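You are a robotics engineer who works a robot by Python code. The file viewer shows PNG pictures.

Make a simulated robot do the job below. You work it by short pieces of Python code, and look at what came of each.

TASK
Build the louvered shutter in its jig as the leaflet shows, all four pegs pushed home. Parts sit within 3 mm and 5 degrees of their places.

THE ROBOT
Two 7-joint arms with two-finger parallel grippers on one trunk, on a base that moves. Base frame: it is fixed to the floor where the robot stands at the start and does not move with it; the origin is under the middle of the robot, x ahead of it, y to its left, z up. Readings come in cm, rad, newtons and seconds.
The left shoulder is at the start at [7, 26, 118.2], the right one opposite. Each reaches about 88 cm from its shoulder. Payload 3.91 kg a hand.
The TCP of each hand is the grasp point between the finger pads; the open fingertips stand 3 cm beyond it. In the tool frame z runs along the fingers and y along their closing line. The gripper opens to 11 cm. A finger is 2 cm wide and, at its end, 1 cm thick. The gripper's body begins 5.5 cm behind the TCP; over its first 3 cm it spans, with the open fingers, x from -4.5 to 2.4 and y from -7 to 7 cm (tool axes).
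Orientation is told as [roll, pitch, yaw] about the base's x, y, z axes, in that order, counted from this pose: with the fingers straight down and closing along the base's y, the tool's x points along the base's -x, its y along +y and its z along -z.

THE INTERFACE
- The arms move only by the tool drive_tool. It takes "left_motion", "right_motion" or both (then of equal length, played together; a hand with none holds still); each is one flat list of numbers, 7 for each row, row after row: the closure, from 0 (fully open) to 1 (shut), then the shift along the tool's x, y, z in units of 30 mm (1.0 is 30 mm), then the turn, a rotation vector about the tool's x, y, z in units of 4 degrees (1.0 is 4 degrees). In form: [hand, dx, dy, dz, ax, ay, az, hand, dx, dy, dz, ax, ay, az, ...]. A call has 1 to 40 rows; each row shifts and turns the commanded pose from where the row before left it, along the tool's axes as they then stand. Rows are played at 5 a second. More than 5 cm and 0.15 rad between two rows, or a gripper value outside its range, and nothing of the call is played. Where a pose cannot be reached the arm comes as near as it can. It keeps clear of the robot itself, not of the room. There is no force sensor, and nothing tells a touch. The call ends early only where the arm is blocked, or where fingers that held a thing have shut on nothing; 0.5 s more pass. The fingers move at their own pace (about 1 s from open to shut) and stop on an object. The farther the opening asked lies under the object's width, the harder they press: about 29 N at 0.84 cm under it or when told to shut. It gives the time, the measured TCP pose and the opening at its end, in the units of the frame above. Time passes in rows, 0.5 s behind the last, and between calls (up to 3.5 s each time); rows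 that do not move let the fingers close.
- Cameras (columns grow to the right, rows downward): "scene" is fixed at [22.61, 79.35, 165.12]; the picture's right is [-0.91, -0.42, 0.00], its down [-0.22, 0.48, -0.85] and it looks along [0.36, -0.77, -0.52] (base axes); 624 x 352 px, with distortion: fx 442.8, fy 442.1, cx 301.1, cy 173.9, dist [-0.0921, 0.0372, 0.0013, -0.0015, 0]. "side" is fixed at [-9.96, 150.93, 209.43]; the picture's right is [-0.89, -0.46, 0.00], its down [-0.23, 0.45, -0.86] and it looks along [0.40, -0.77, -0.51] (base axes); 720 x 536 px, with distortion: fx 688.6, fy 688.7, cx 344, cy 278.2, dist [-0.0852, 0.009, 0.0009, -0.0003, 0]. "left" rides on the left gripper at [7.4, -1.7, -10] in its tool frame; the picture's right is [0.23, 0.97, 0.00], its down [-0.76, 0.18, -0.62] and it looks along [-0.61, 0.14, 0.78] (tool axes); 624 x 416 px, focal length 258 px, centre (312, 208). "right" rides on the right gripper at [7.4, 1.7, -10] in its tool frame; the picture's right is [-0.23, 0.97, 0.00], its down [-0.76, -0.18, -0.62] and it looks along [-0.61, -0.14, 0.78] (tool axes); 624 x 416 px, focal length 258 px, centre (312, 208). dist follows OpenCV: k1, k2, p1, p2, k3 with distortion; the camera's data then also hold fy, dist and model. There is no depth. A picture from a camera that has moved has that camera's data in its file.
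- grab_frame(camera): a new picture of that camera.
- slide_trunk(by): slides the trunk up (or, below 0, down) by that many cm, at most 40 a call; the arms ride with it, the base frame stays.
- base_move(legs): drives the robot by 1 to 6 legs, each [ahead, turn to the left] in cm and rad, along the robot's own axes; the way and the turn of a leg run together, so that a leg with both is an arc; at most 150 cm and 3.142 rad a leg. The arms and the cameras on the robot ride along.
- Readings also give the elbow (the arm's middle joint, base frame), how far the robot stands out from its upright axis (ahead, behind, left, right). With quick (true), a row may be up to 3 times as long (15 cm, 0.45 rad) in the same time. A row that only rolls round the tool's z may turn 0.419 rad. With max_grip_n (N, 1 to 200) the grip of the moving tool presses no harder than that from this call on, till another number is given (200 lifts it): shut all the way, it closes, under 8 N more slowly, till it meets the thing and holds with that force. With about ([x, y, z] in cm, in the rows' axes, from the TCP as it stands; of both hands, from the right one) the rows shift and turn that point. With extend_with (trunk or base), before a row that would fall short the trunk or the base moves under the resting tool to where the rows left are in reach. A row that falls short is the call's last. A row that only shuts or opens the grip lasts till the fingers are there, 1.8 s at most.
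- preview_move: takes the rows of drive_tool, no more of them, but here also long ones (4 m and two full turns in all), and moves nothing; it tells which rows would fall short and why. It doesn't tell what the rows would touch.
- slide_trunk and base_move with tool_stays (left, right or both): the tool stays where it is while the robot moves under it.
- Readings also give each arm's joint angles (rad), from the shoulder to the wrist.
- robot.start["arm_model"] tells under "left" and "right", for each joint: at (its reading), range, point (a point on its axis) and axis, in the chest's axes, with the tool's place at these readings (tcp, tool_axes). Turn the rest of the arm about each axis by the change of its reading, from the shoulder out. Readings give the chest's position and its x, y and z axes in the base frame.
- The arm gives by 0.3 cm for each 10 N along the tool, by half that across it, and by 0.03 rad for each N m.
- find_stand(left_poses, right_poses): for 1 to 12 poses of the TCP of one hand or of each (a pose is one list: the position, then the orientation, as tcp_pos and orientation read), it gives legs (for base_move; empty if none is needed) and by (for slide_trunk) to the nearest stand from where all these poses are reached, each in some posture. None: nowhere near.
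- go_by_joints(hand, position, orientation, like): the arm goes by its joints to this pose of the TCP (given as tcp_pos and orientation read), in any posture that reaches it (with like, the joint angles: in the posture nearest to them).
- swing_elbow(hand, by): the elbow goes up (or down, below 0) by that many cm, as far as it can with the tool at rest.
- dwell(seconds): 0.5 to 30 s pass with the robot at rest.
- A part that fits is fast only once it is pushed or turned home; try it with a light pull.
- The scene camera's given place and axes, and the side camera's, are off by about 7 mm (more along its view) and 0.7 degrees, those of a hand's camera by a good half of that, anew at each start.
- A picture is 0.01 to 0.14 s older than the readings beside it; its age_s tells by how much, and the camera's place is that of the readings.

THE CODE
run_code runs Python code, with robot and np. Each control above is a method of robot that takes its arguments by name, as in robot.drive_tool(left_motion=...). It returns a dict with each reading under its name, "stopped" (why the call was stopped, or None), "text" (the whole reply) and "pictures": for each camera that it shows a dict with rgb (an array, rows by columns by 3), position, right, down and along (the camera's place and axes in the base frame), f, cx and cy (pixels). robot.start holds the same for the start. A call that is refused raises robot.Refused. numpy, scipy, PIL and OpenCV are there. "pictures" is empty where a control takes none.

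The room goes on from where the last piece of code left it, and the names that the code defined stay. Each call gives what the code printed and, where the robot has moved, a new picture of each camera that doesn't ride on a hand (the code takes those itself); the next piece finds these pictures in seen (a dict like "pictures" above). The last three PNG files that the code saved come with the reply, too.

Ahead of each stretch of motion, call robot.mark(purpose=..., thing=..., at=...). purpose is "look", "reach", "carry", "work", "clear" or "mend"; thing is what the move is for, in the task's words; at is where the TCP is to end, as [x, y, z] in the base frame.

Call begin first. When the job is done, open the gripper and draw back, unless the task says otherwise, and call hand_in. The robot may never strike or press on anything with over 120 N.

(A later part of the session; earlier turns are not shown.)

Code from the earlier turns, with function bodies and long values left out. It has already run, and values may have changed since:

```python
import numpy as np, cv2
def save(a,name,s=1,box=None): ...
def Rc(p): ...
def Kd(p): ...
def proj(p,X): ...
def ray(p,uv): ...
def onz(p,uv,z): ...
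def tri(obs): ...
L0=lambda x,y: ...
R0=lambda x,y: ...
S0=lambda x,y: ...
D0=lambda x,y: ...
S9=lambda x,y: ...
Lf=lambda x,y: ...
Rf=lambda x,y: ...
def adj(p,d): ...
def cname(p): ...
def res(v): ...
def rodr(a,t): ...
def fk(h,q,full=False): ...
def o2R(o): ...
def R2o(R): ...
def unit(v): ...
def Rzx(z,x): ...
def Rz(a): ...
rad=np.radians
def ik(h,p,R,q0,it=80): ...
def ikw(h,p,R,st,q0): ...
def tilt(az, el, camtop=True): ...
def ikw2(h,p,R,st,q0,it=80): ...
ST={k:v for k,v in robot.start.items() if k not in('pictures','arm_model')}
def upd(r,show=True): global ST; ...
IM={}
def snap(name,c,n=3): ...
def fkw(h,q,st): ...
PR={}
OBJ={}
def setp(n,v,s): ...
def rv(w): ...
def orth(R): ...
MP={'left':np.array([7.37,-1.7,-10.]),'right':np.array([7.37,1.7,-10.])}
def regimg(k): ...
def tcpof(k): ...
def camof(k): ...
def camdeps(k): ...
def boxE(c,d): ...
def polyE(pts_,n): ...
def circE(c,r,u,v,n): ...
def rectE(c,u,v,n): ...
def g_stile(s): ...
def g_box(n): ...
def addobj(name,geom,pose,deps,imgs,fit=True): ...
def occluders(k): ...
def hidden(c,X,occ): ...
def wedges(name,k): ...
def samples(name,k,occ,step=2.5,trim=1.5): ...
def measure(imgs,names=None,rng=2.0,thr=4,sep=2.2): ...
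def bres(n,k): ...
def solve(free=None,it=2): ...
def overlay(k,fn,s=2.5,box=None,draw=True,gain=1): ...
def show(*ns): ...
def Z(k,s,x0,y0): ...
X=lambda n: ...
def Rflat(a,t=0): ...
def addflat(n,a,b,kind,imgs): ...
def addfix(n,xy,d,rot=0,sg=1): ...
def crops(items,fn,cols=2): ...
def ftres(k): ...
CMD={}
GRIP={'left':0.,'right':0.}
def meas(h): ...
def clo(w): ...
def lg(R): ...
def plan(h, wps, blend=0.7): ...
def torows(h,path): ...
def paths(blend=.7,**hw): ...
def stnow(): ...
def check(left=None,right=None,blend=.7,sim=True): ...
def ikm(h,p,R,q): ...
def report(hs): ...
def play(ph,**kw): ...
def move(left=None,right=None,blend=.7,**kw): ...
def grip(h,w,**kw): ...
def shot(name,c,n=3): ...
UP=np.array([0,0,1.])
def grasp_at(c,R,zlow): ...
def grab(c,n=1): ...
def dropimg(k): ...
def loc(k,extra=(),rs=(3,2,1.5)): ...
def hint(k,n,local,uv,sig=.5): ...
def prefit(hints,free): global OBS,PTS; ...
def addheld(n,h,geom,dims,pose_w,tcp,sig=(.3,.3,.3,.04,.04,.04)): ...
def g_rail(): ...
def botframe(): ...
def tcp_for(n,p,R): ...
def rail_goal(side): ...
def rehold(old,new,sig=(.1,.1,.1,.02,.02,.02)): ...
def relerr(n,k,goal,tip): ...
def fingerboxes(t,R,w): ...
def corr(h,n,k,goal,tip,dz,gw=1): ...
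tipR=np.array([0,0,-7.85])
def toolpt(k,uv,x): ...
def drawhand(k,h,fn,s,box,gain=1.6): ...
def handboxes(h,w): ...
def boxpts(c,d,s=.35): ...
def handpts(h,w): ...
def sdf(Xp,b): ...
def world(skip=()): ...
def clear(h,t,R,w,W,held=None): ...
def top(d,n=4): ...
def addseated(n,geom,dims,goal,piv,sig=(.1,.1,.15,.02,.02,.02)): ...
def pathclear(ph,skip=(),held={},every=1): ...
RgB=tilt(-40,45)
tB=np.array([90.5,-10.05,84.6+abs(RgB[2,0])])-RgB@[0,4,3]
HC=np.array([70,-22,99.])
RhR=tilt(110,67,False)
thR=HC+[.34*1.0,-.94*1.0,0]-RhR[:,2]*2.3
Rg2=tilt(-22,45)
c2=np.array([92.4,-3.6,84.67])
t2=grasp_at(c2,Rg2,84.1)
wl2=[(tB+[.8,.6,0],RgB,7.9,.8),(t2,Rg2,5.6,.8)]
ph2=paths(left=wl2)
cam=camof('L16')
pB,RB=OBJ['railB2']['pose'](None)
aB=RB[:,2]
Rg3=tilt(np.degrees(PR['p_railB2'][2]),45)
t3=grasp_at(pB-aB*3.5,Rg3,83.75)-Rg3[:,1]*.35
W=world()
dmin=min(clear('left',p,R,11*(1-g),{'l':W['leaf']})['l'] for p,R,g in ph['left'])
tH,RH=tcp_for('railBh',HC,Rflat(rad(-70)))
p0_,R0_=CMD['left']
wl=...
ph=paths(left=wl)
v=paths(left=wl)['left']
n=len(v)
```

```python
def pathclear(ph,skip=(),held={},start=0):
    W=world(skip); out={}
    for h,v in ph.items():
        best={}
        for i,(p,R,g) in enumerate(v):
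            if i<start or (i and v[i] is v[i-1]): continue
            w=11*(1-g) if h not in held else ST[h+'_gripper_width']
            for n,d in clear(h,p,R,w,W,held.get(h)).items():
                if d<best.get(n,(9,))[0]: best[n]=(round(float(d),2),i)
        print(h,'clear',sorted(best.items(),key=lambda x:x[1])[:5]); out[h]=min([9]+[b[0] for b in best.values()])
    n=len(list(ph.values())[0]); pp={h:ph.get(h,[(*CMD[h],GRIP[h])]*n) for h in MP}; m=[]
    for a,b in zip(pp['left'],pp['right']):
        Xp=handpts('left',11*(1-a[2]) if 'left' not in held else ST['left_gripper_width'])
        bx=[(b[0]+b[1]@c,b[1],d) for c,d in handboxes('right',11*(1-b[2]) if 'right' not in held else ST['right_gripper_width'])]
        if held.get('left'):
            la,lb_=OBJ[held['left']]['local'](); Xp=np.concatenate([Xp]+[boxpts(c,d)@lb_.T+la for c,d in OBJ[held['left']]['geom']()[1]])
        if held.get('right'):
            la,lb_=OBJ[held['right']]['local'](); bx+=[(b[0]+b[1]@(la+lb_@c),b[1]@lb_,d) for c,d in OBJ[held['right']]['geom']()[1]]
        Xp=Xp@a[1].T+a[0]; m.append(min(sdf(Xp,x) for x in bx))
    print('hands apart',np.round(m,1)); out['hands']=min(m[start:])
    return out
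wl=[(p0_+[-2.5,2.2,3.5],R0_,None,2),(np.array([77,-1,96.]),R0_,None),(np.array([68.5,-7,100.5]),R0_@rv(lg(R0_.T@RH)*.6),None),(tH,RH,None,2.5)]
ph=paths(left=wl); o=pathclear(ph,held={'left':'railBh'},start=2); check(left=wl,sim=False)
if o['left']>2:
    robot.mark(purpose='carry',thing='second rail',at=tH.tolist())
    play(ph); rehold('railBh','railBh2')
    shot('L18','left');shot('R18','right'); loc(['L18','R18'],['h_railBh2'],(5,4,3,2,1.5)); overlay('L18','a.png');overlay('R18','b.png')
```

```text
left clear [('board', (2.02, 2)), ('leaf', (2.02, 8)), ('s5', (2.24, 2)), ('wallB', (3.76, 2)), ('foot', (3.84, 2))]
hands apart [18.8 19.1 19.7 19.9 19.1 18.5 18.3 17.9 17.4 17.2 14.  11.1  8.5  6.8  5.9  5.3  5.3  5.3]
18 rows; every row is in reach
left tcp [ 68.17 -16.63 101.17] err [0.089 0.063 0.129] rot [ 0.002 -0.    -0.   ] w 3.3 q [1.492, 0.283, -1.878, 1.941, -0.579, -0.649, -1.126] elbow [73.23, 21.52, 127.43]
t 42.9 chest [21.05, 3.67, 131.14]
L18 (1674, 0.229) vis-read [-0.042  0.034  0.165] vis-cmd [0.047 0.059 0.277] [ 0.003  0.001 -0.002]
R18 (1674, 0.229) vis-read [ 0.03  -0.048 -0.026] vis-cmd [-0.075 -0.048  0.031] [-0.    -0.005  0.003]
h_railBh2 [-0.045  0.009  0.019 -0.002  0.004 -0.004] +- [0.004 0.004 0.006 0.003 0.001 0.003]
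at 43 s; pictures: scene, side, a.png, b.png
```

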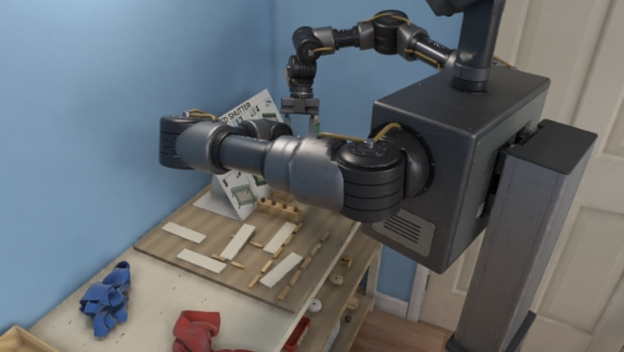

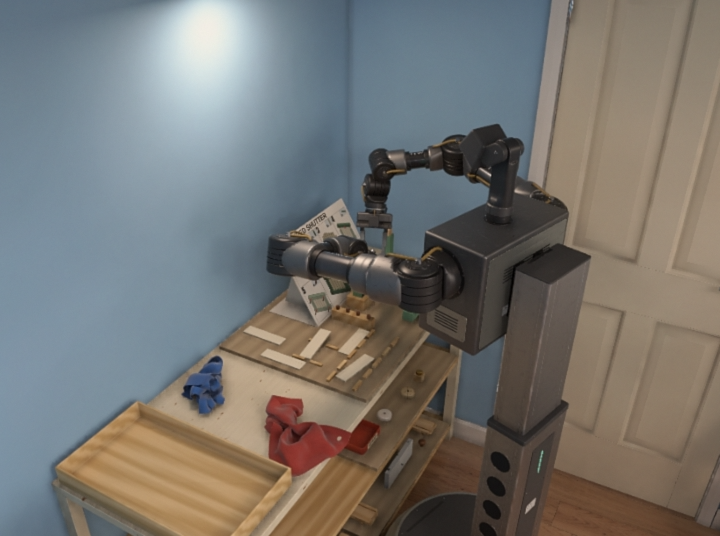

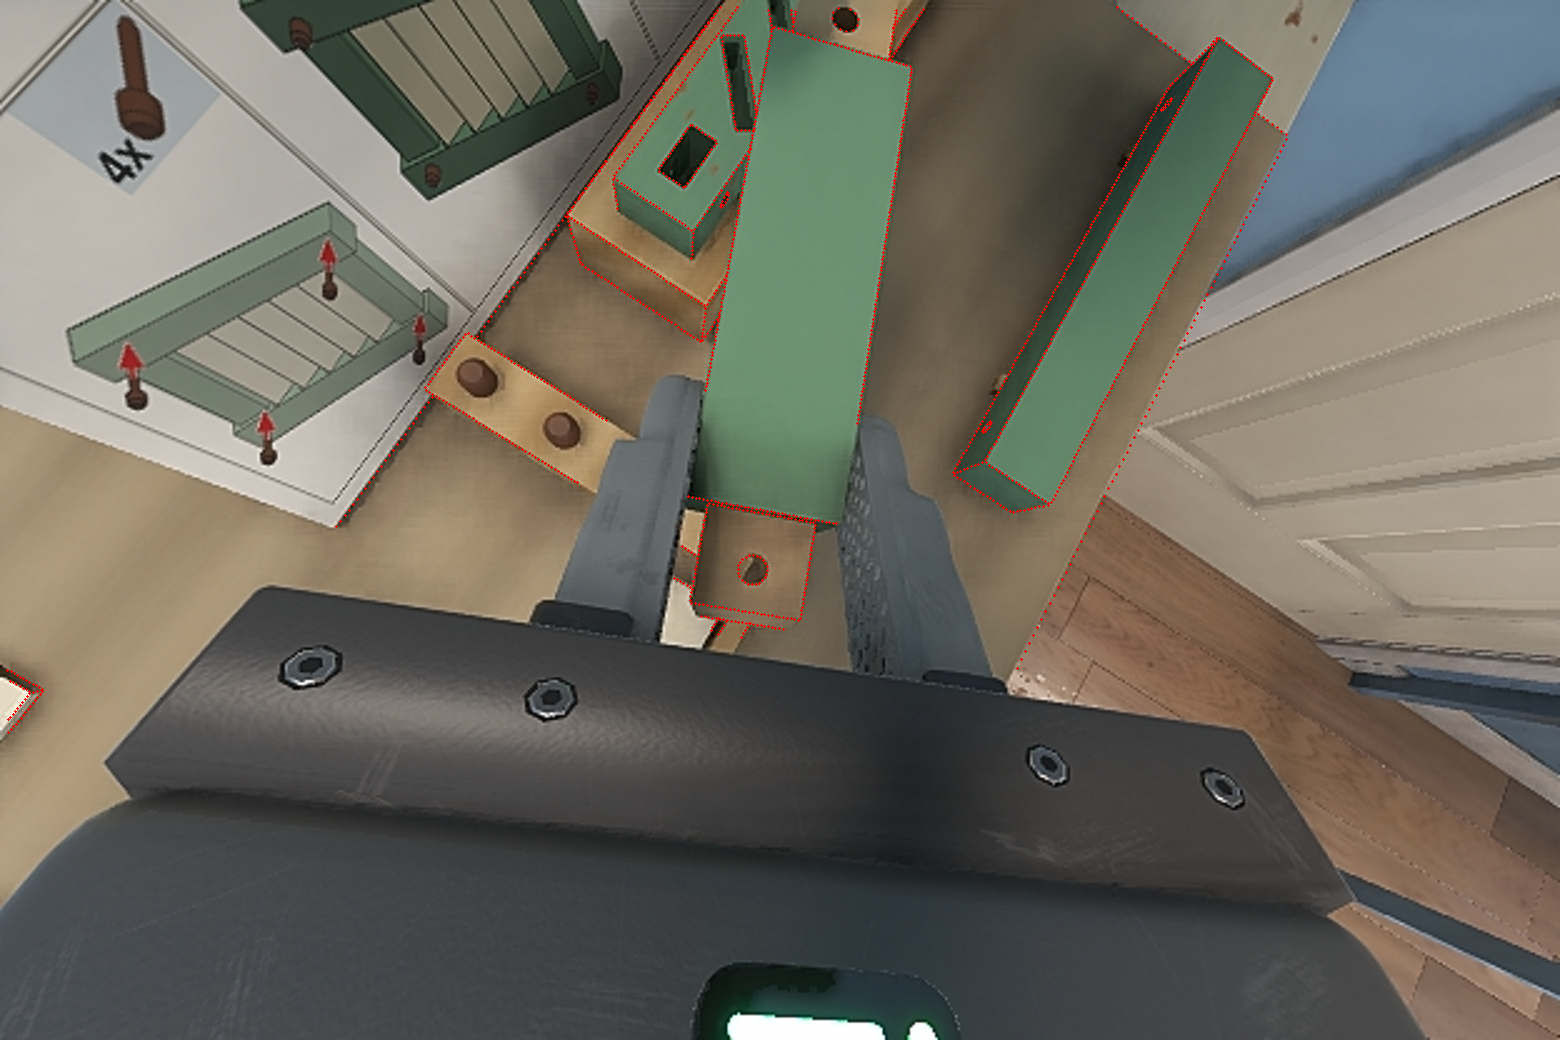

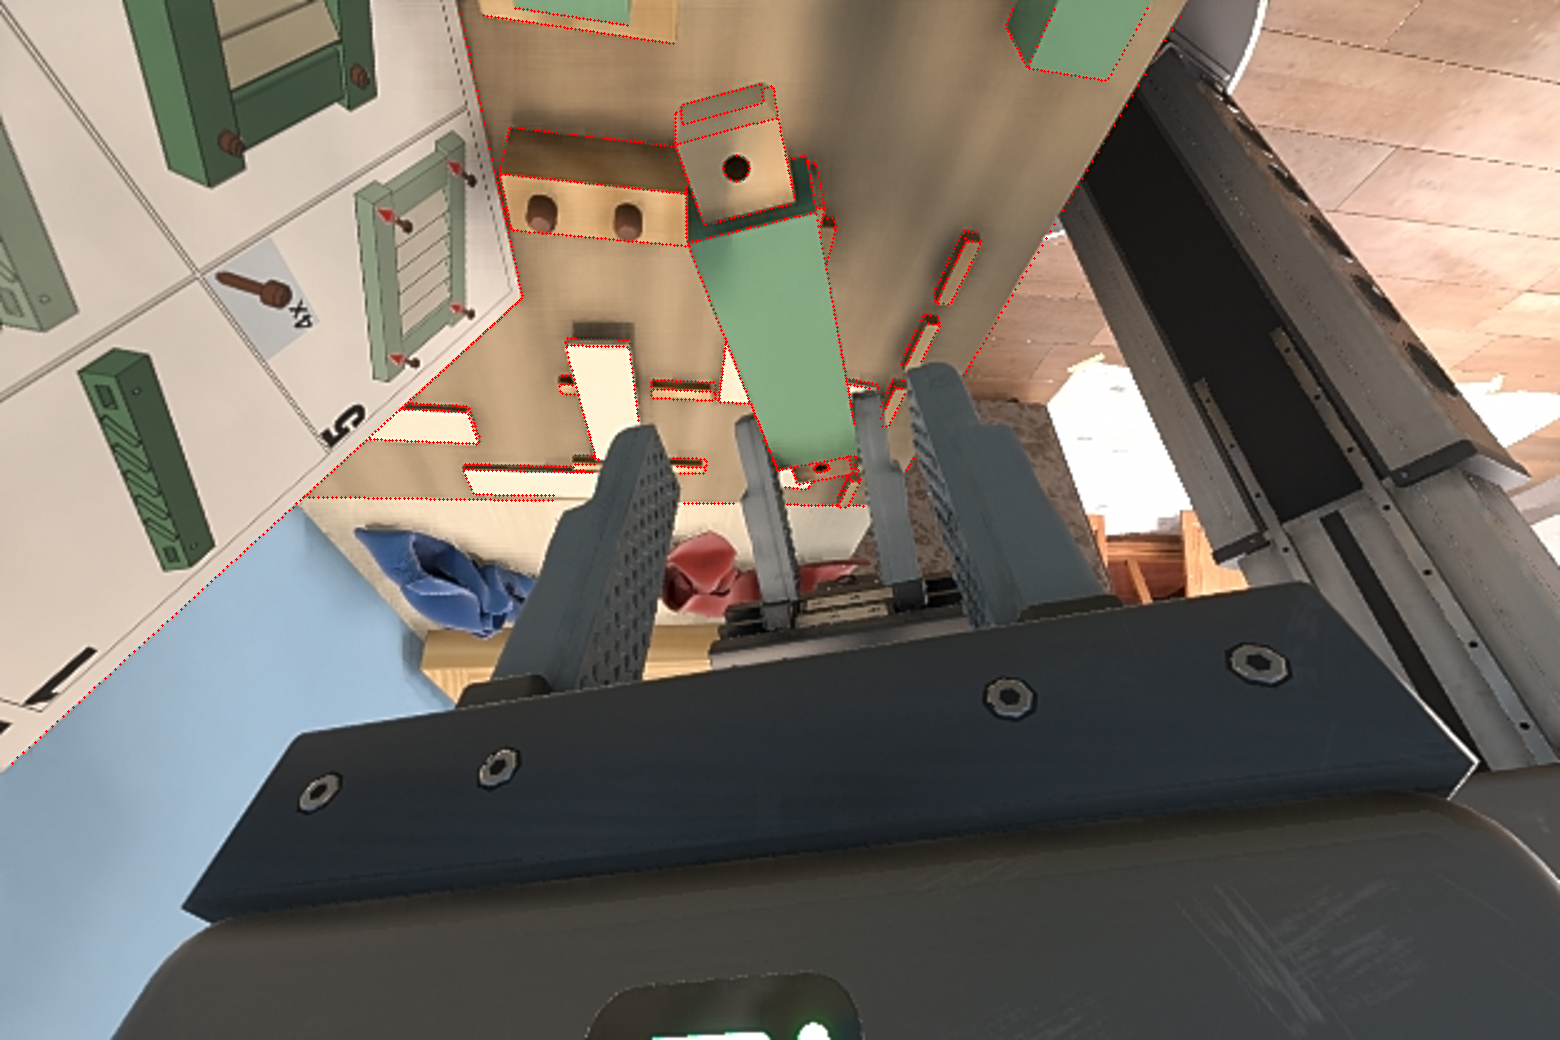

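```python
measure(['L15','L16','L17','L18','R18'],rng=1.5); print(solve()); show('m_left','m_right','d_rail','d_slat','zb')
pr,Rr=OBJ['railBh2']['pose']('L18')
s_,c_=np.sin(rad(67)),np.cos(rad(67)); Rloc=np.array([[-c_,0,s_],[0,1,0],[-s_,0,-c_]]); ploc=np.array([-1.0,0,2.6])
Rt=Rr@Rloc.T; tt=pr-Rt@ploc
def cmdfor(h,k,t,R,gw=.5):
    tv,Rv=tcpof(k); c=IM[k]['cmd'][h]; return t-(tv-c[0]),rv(-gw*lg(Rv@c[1].T))@R
tc,Rc_=cmdfor('right','R18',tt,Rt)
wr=[(tc-Rc_[:,2]*4,Rc_,5.4,2),(tc,Rc_,5.0,1.5)]; ph=paths(right=wr); o=pathclear(ph,held={'left':'railBh2'})
if o['hands']>.5:
    robot.mark(purpose='reach',thing='second rail',at=tc.tolist())
    play(ph); shot('L19','left');shot('R19','right'); loc(['L19','R19'],[],(5,4,3,2,1.5))
    t,R=tcpof('R19'); pr,Rr=OBJ['railBh2']['pose']('L19'); print(R.T@(pr-t),lg(R.T@Rr@Rloc.T)); overlay('R19','b.png')
```

```text
(22048, 0.163)
m_left [ 0.278  0.185  0.115 -0.002 -0.001  0.001  0.013  0.591 -0.244] +- [0.016 0.013 0.02  0.001 0.    0.001 0.159 0.116 0.136]
m_right [ 0.073 -0.095  0.176  0.004  0.     0.002 -0.088  0.265  0.052] +- [0.014 0.011 0.019 0.001 0.    0.    0.115 0.087 0.131]
d_rail [10.919  3.337  2.361  2.396  2.407  1.285  1.236  0.317  0.255] +- [0.008 0.003 0.005 0.003 0.003 0.004 0.002 0.001 0.001]
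d_slat [ 0.51   3.788 14.068] +- [0.006 0.004 0.01 ]
zb [83.408] +- [0.022]
right clear []
hands apart [5.2 4.4 2.9 1.5 0.8 0.7 0.7 0.7]
right tcp [ 70.64 -23.6  101.07] err [-0.121  0.086 -0.105] rot [-0.     0.    -0.001] w 5.0 q [1.614, 0.267, -1.871, 1.283, -1.164, 0.499, 0.4] elbow [52.33, -41.98, 132.2]
t 45.0 chest [21.06, 3.67, 131.14]
L19 (1567, 0.249) vis-read [-0.032  0.073  0.133] vis-cmd [0.069 0.102 0.231] [ 0.002  0.002 -0.002]
R19 (1567, 0.249) vis-read [ 0.103 -0.13   0.006] vis-cmd [-0.081  0.015 -0.019] [-0.004  0.001 -0.001]
[-0.98  -0.031  2.55 ] [ 0.002 -0.002 -0.004]
at 45 s; pictures: scene, side, b.png
```

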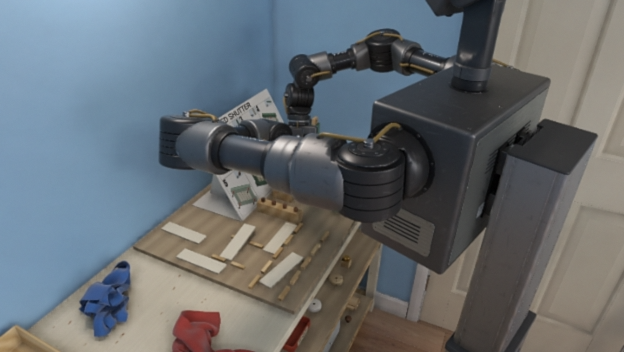

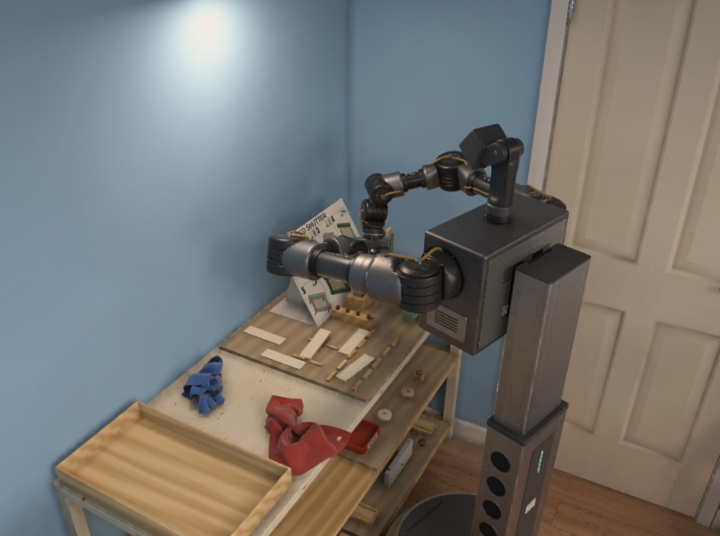

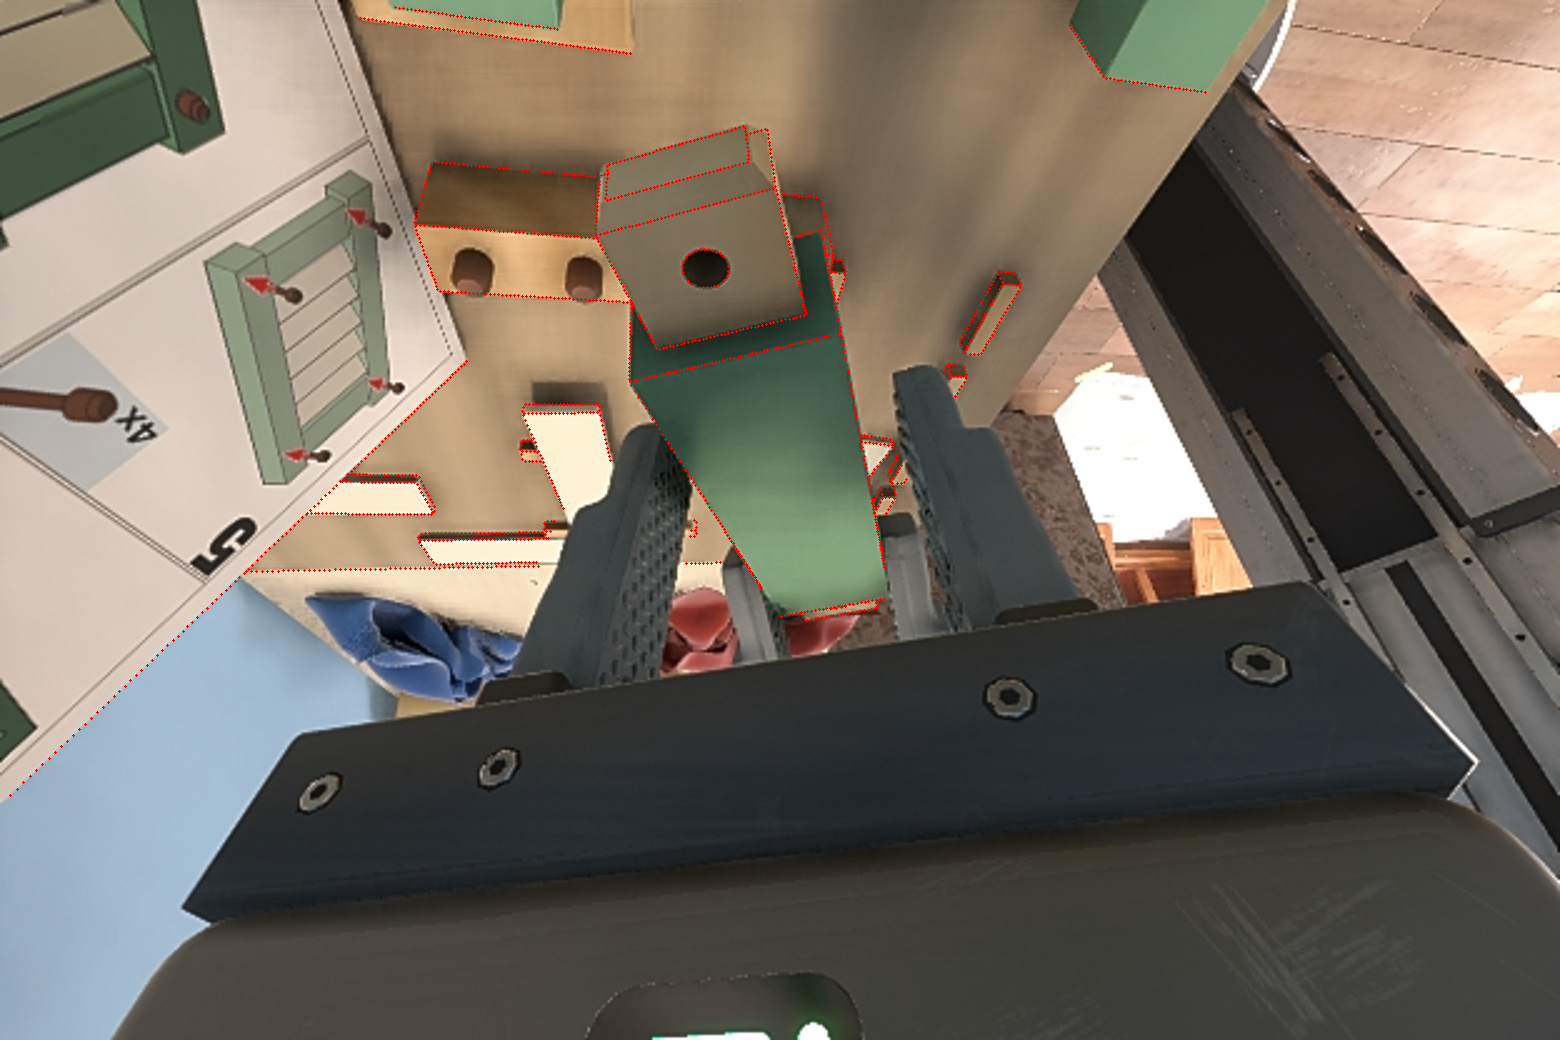

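```python
grip('right',0); assert 3.0<ST['right_gripper_width']<3.5
addheld('railBr','right',g_rail,'d_rail',OBJ['railBh2']['pose']('L19'),tcpof('R19'),(.15,.15,.15,.02,.02,.02)); OBJ['railBh2']['live']=False
robot.mark(purpose='clear',thing='second rail',at=CMD['left'][0].tolist())
grip('left',5.2)
tI,RI=tcp_for('railBr',*rail_goal(1))
def slatgrasp(n,sgn,off,depth=.40):
    # sgn*local z is the end that will be on top; off: grasp point from the middle toward that end
    p,R=OBJ[n]['pose'](None); Rg=Rzx(-R[:,0],sgn*R[:,2]); return p+sgn*R[:,2]*off+R[:,0]*(.25-depth+3),Rg
tS,RS=slatgrasp('s3',-1,-1.0); print(tS)
pl,Rl_=CMD['left']; pr_,Rr_=CMD['right']
wl=[(pl-Rl_[:,2]*3.5+[0,3,0],Rl_,5.2,2.5),(tS-RS[:,2]*9,RS,5.0),(tS-RS[:,2]*3,RS,5.0,2)]
bias=np.array([-.2,.1,.1])
wr=[(pr_+[.2,-.6,0],Rr_,None,.3),(np.array([71.5,-26.5,102.5]),Rr_@rv(lg(Rr_.T@RI)*.5),None),(tI-bias+UP*4.2,RI,None),(tI-bias+UP*3.0,RI,None,1)]
ph=paths(left=wl,right=wr); o=pathclear(ph,held={'right':'railBr'}); check(left=wl,right=wr)
```

```text
right tcp [ 70.68 -23.61 101.11] err [-0.081  0.076 -0.065] rot [-0.002  0.002  0.001] w 3.36 q [1.616, 0.267, -1.871, 1.281, -1.164, 0.503, 0.396] elbow [52.33, -41.98, 132.2]
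t 46.1 chest [21.07, 3.68, 131.14]
left tcp [ 68.21 -16.79 101.2 ] err [ 0.129 -0.097  0.159] rot [ 0.003  0.001 -0.   ] w 5.23 q [1.492, 0.281, -1.878, 1.937, -0.581, -0.646, -1.124] elbow [73.23, 21.52, 127.43]
t 46.7 chest [21.07, 3.68, 131.14]
[78.226  0.936 87.133]
left clear [('s3', (2.66, 14)), ('rg5', (3.22, 14)), ('rg8', (3.35, 14)), ('board', (3.63, 14)), ('s2', (5.35, 14))]
right clear [('bot', (0.5, 21)), ('jig', (2.78, 21)), ('leaf', (6.86, 21)), ('board', (6.9, 21)), ('peg1', (6.98, 11))]
hands apart [ 0.8  0.8  0.9  2.1  3.5  5.7  9.  11.8 12.7 14.  15.  15.4 15.6 15.9 16.2 16.6 16.9 17.2 17.4 17.4 17.4 17.4]
22 rows; every row is in reach
left 5 [ 70.6  -7.3 101.2] [ 1.53  0.47 -1.81  2.01 -0.83 -0.42 -1.18] e0.000 m0.50 elbow [ 74.  28. 129.] wrist [ 70.   6. 124.]
left 11 [78.2  1.5 92.9] [ 1.53  0.38 -1.95  1.55 -1.08 -0.02 -1.63] e0.000 m0.38 elbow [ 74.  25. 129.] wrist [ 78.   4. 120.]
left 17 [78.2  1.2 90.1] [ 1.45  0.37 -1.92  1.48 -1.08 -0.07 -1.68] e0.000 m0.39 elbow [ 74.  25. 126.] wrist [ 79.   4. 117.]
left 21 [78.2  1.2 90.1] [ 1.44  0.37 -1.9   1.48 -1.1  -0.07 -1.69] e0.000 m0.37 elbow [ 74.  25. 126.] wrist [ 79.   4. 117.]
right 5 [ 71.1 -24.9 101.6] [ 1.68  0.3  -1.92  1.46 -1.09  0.28  0.37] e0.000 m0.38 elbow [ 51. -43. 134.] wrist [ 69. -29. 128.]
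right 11 [ 71.8 -26.7 102.4] [ 1.72  0.36 -1.99  1.86 -1.02 -0.45  0.19] e0.000 m0.45 elbow [ 50. -45. 135.] wrist [ 62. -27. 127.]
right 17 [ 74.5 -28.7 101.4] [ 1.53  0.54 -2.17  1.96 -0.04 -1.07 -1.05] e0.000 m0.39 elbow [ 46. -50. 128.] wrist [ 56. -33. 115.]
right 21 [ 75.1 -29.1 100.1] [ 1.38  0.57 -2.19  1.89  0.48 -1.   -1.63] e0.000 m0.38 elbow [ 44. -51. 123.] wrist [ 53. -35. 109.]
at 47 s; pictures: scene, side
```

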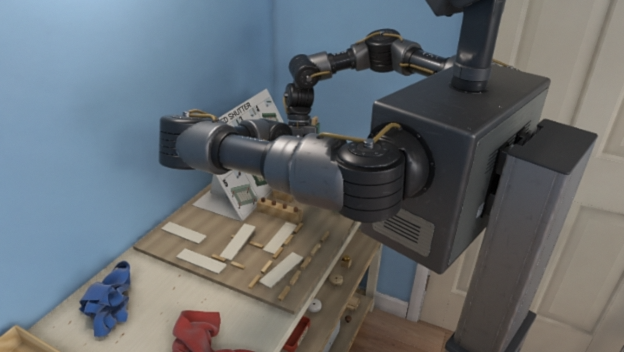

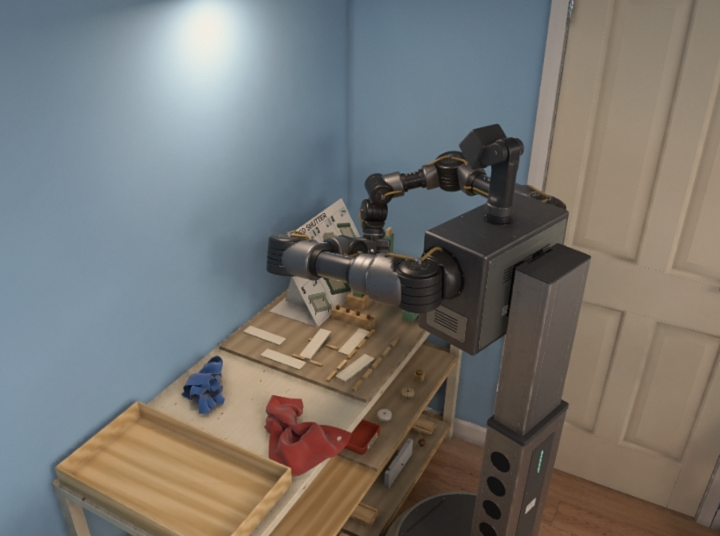

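```python
robot.mark(purpose='carry',thing='second rail',at=tI.tolist())
play(ph)
shot('L20','left');shot('R20','right'); loc(['L20','R20'],['h_railBr'],(5,4,3,2,1.5)); relerr('railBr','R20',rail_goal(1),tipR)
overlay('L20','a.png');overlay('R20','b.png');overlay('R20','c.png',10,(270,200,400,290))
```

```text
left tcp [78.29  1.18 90.13] err [ 0.07  -0.042  0.011] rot [0.002 0.001 0.001] w 4.92 q [1.562, 0.321, -2.133, 1.511, -0.911, 0.024, -1.59] elbow [73.57, 22.9, 129.16]
right tcp [ 75.13 -29.05  99.95] err [ 0.     0.081 -0.103] rot [-0.003  0.001 -0.001] w 3.36 q [1.511, 0.478, -2.407, 1.888, 0.525, -1.037, -1.464] elbow [46.78, -49.14, 126.51]
t 51.6 chest [21.13, 3.64, 131.01]
L20 (2733, 0.251) vis-read [ 0.026 -0.027  0.077] vis-cmd [ 0.141 -0.084  0.054] [0.004 0.    0.001]
R20 (2733, 0.251) vis-read [-0.097 -0.028 -0.041] vis-cmd [-0.148  0.081 -0.113] [-0.003  0.004 -0.003]
h_railBr [0.024 0.032 0.044 0.    0.003 0.002] +- [0.005 0.005 0.009 0.003 0.001 0.001]
tip err [ 0.088 -0.068  2.784] rot [-0.001  0.001 -0.003]
at 52 s; pictures: scene, side, a.png, b.png, c.png
```

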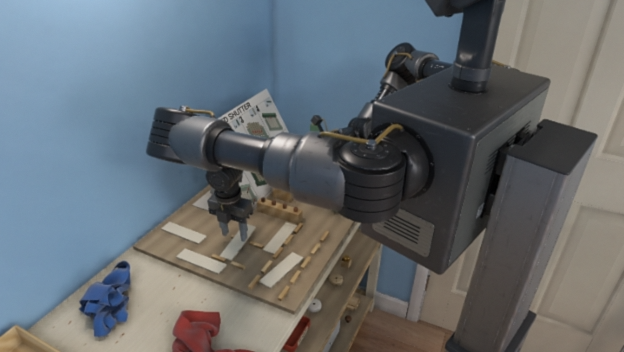

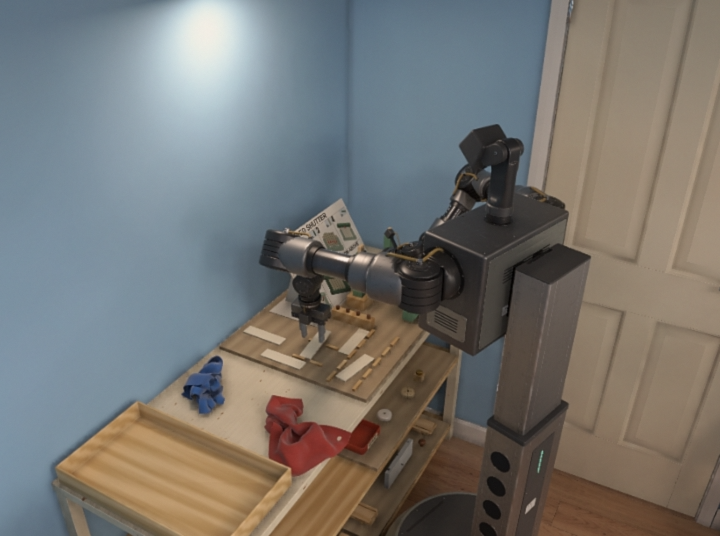

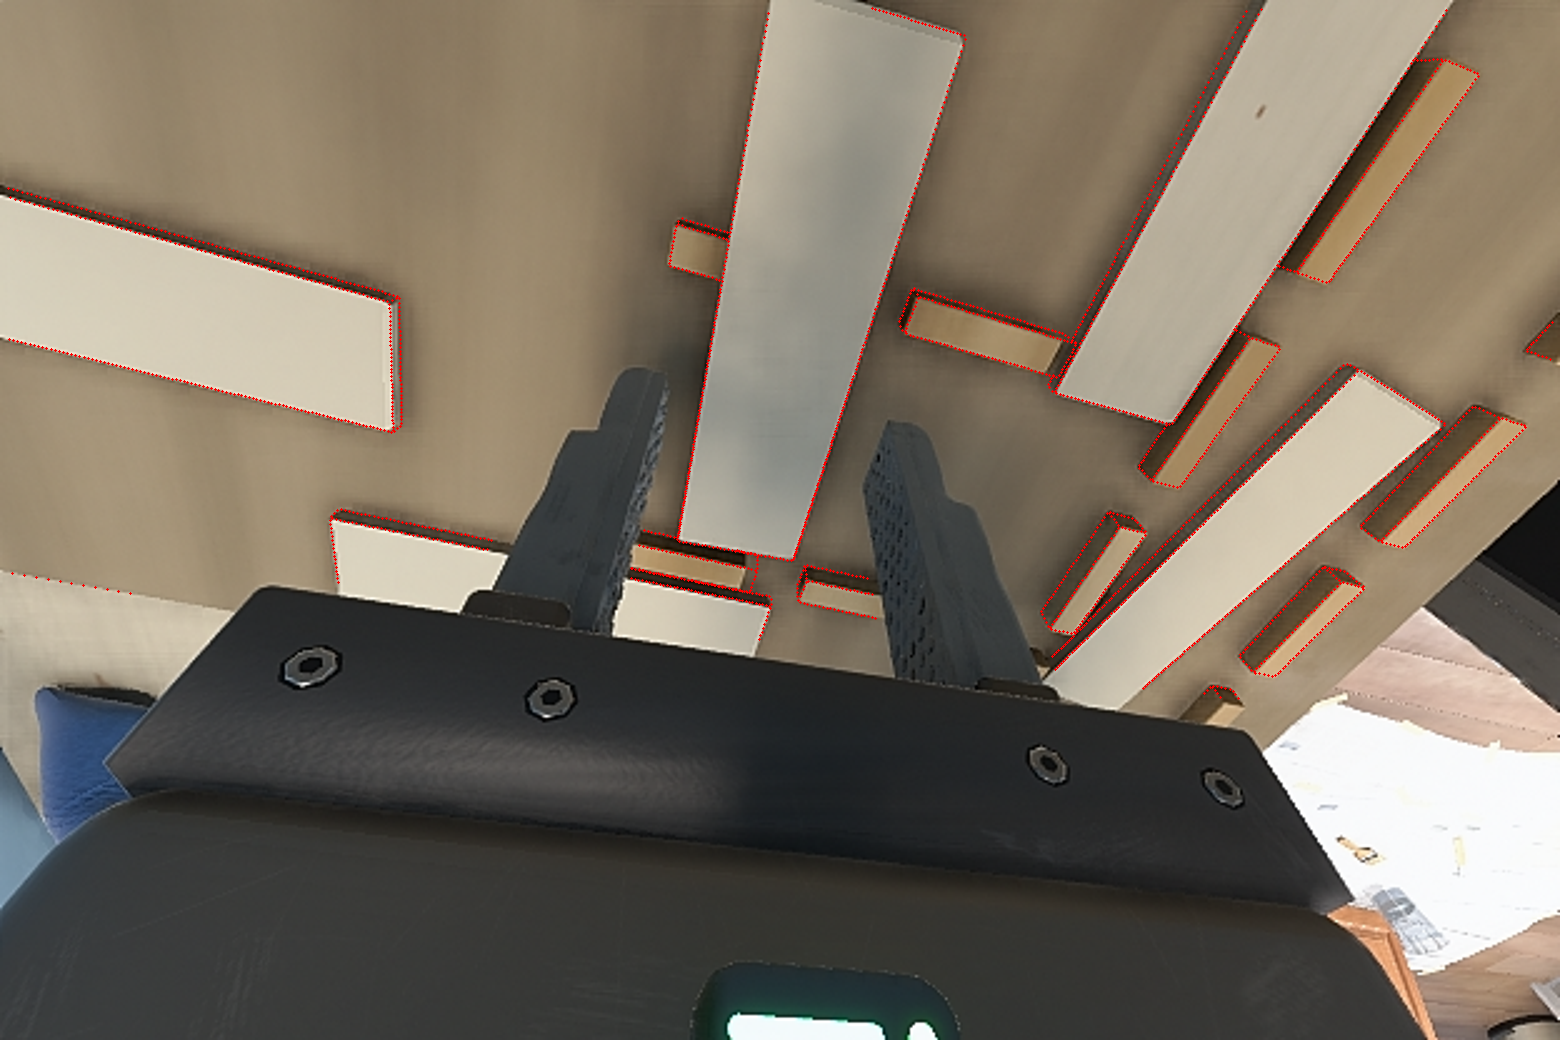

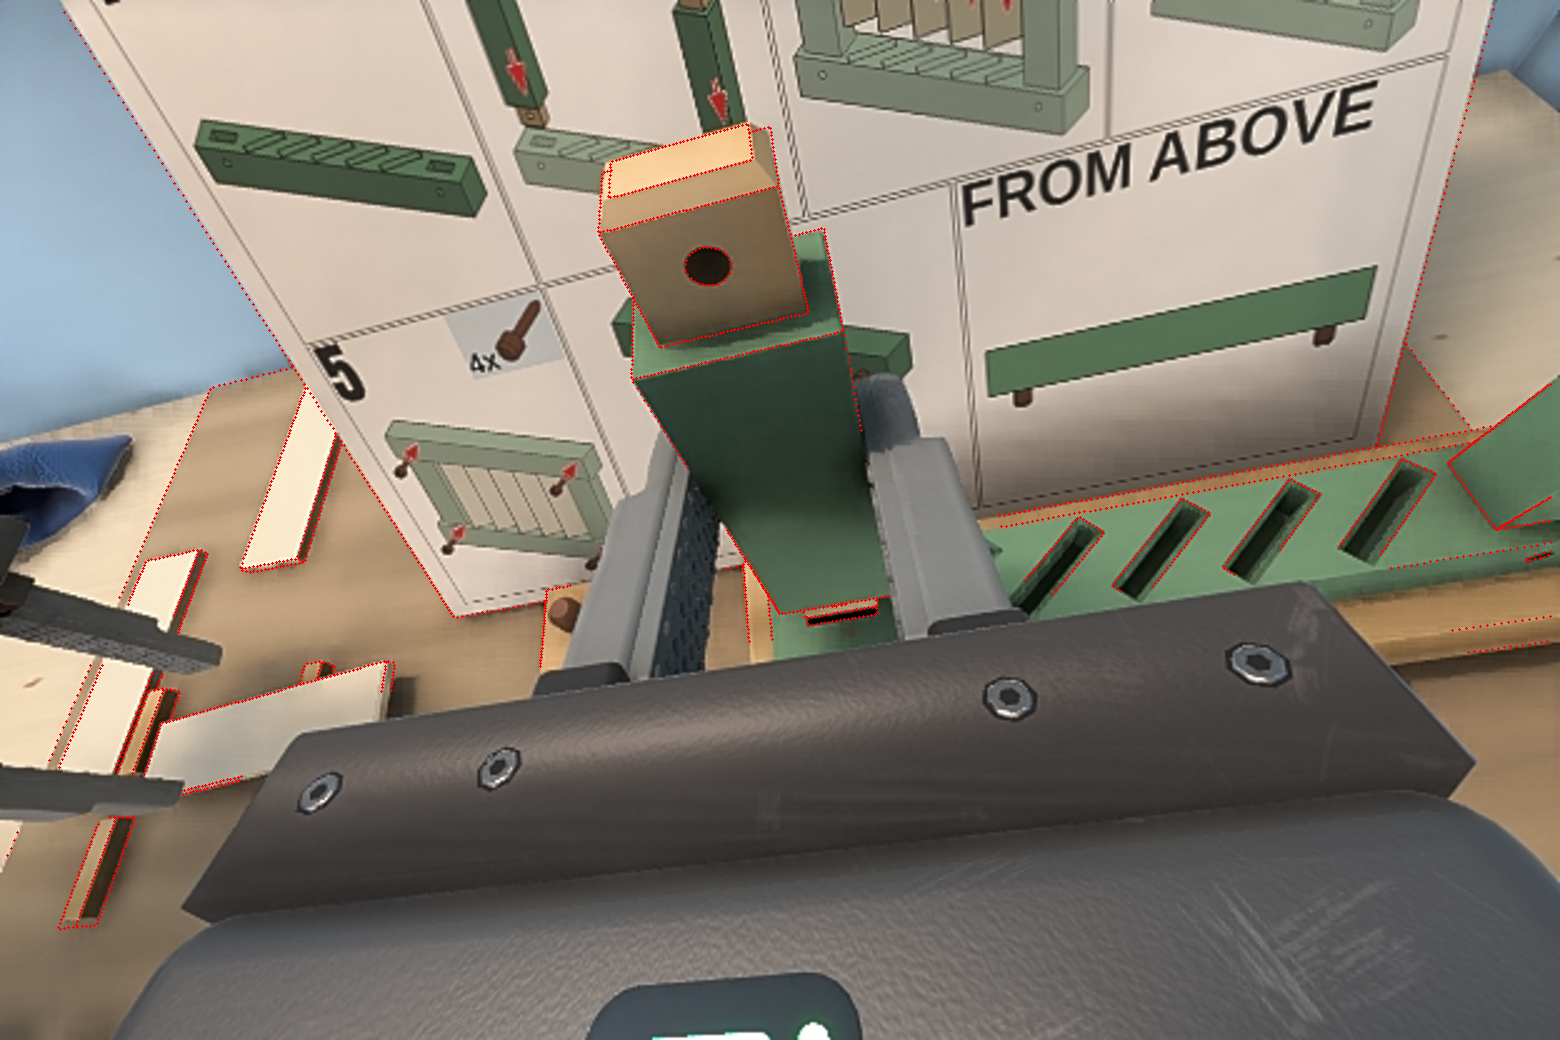

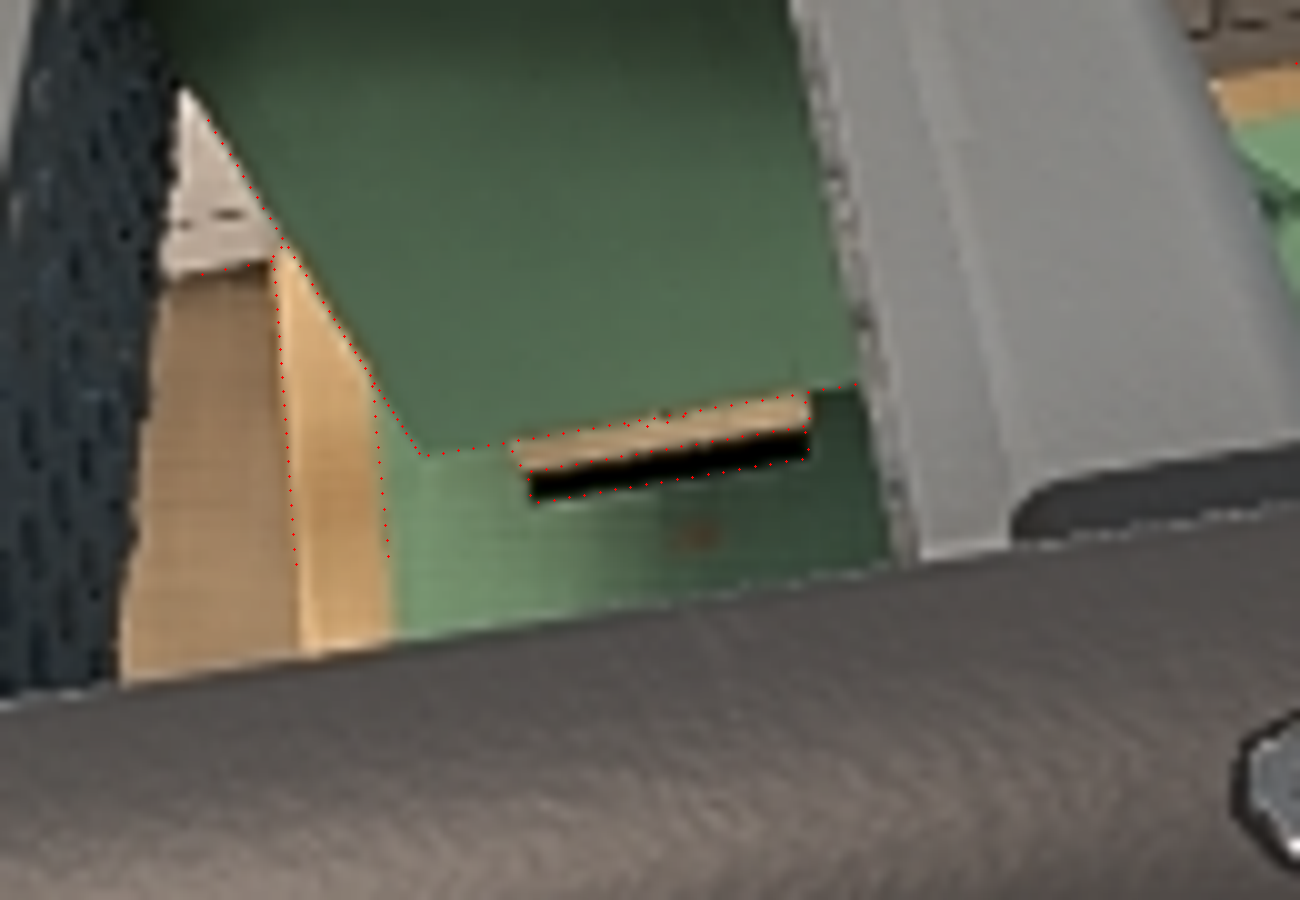

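```python
pn,Rn=corr('right','railBr','R20',rail_goal(1),tipR,2.35,.5)
robot.mark(purpose='work',thing='second rail',at=(pn-UP*2.3).tolist())
move(right=[(pn,Rn,None,.4),(pn-UP*2.7,Rn,None,.5)],blend=.4)
rehold('railBr','railBr2',(.3,.1,.3,.02,.04,.02))
shot('R21','right'); loc('R21',['h_railBr2'],(5,4,3,2,1.5)); relerr('railBr2','R21',rail_goal(1),tipR)
overlay('R21','a.png');overlay('R21','b.png',10,(270,200,400,290),draw=False)
```

```text
right tcp [ 74.95 -29.01  97.17] err [-0.089  0.058  0.253] rot [-0.001 -0.009 -0.004] w 3.36 q [1.276, 0.555, -2.164, 1.82, 0.586, -0.956, -1.738] elbow [43.37, -50.4, 119.87]
t 53.6 chest [21.08, 3.65, 131.27]
R21 (1232, 0.269) vis-read [-0.102 -0.014 -0.043] vis-cmd [-0.215  0.077  0.311] [-0.    -0.006 -0.005]
h_railBr2 [ 0.002 -0.002 -0.011  0.002  0.    -0.   ] +- [0.005 0.007 0.01  0.003 0.001 0.001]
tip err [0.023 0.022 0.102] rot [ 0.003 -0.01  -0.002]
at 54 s; pictures: scene, side, a.png, b.png
```

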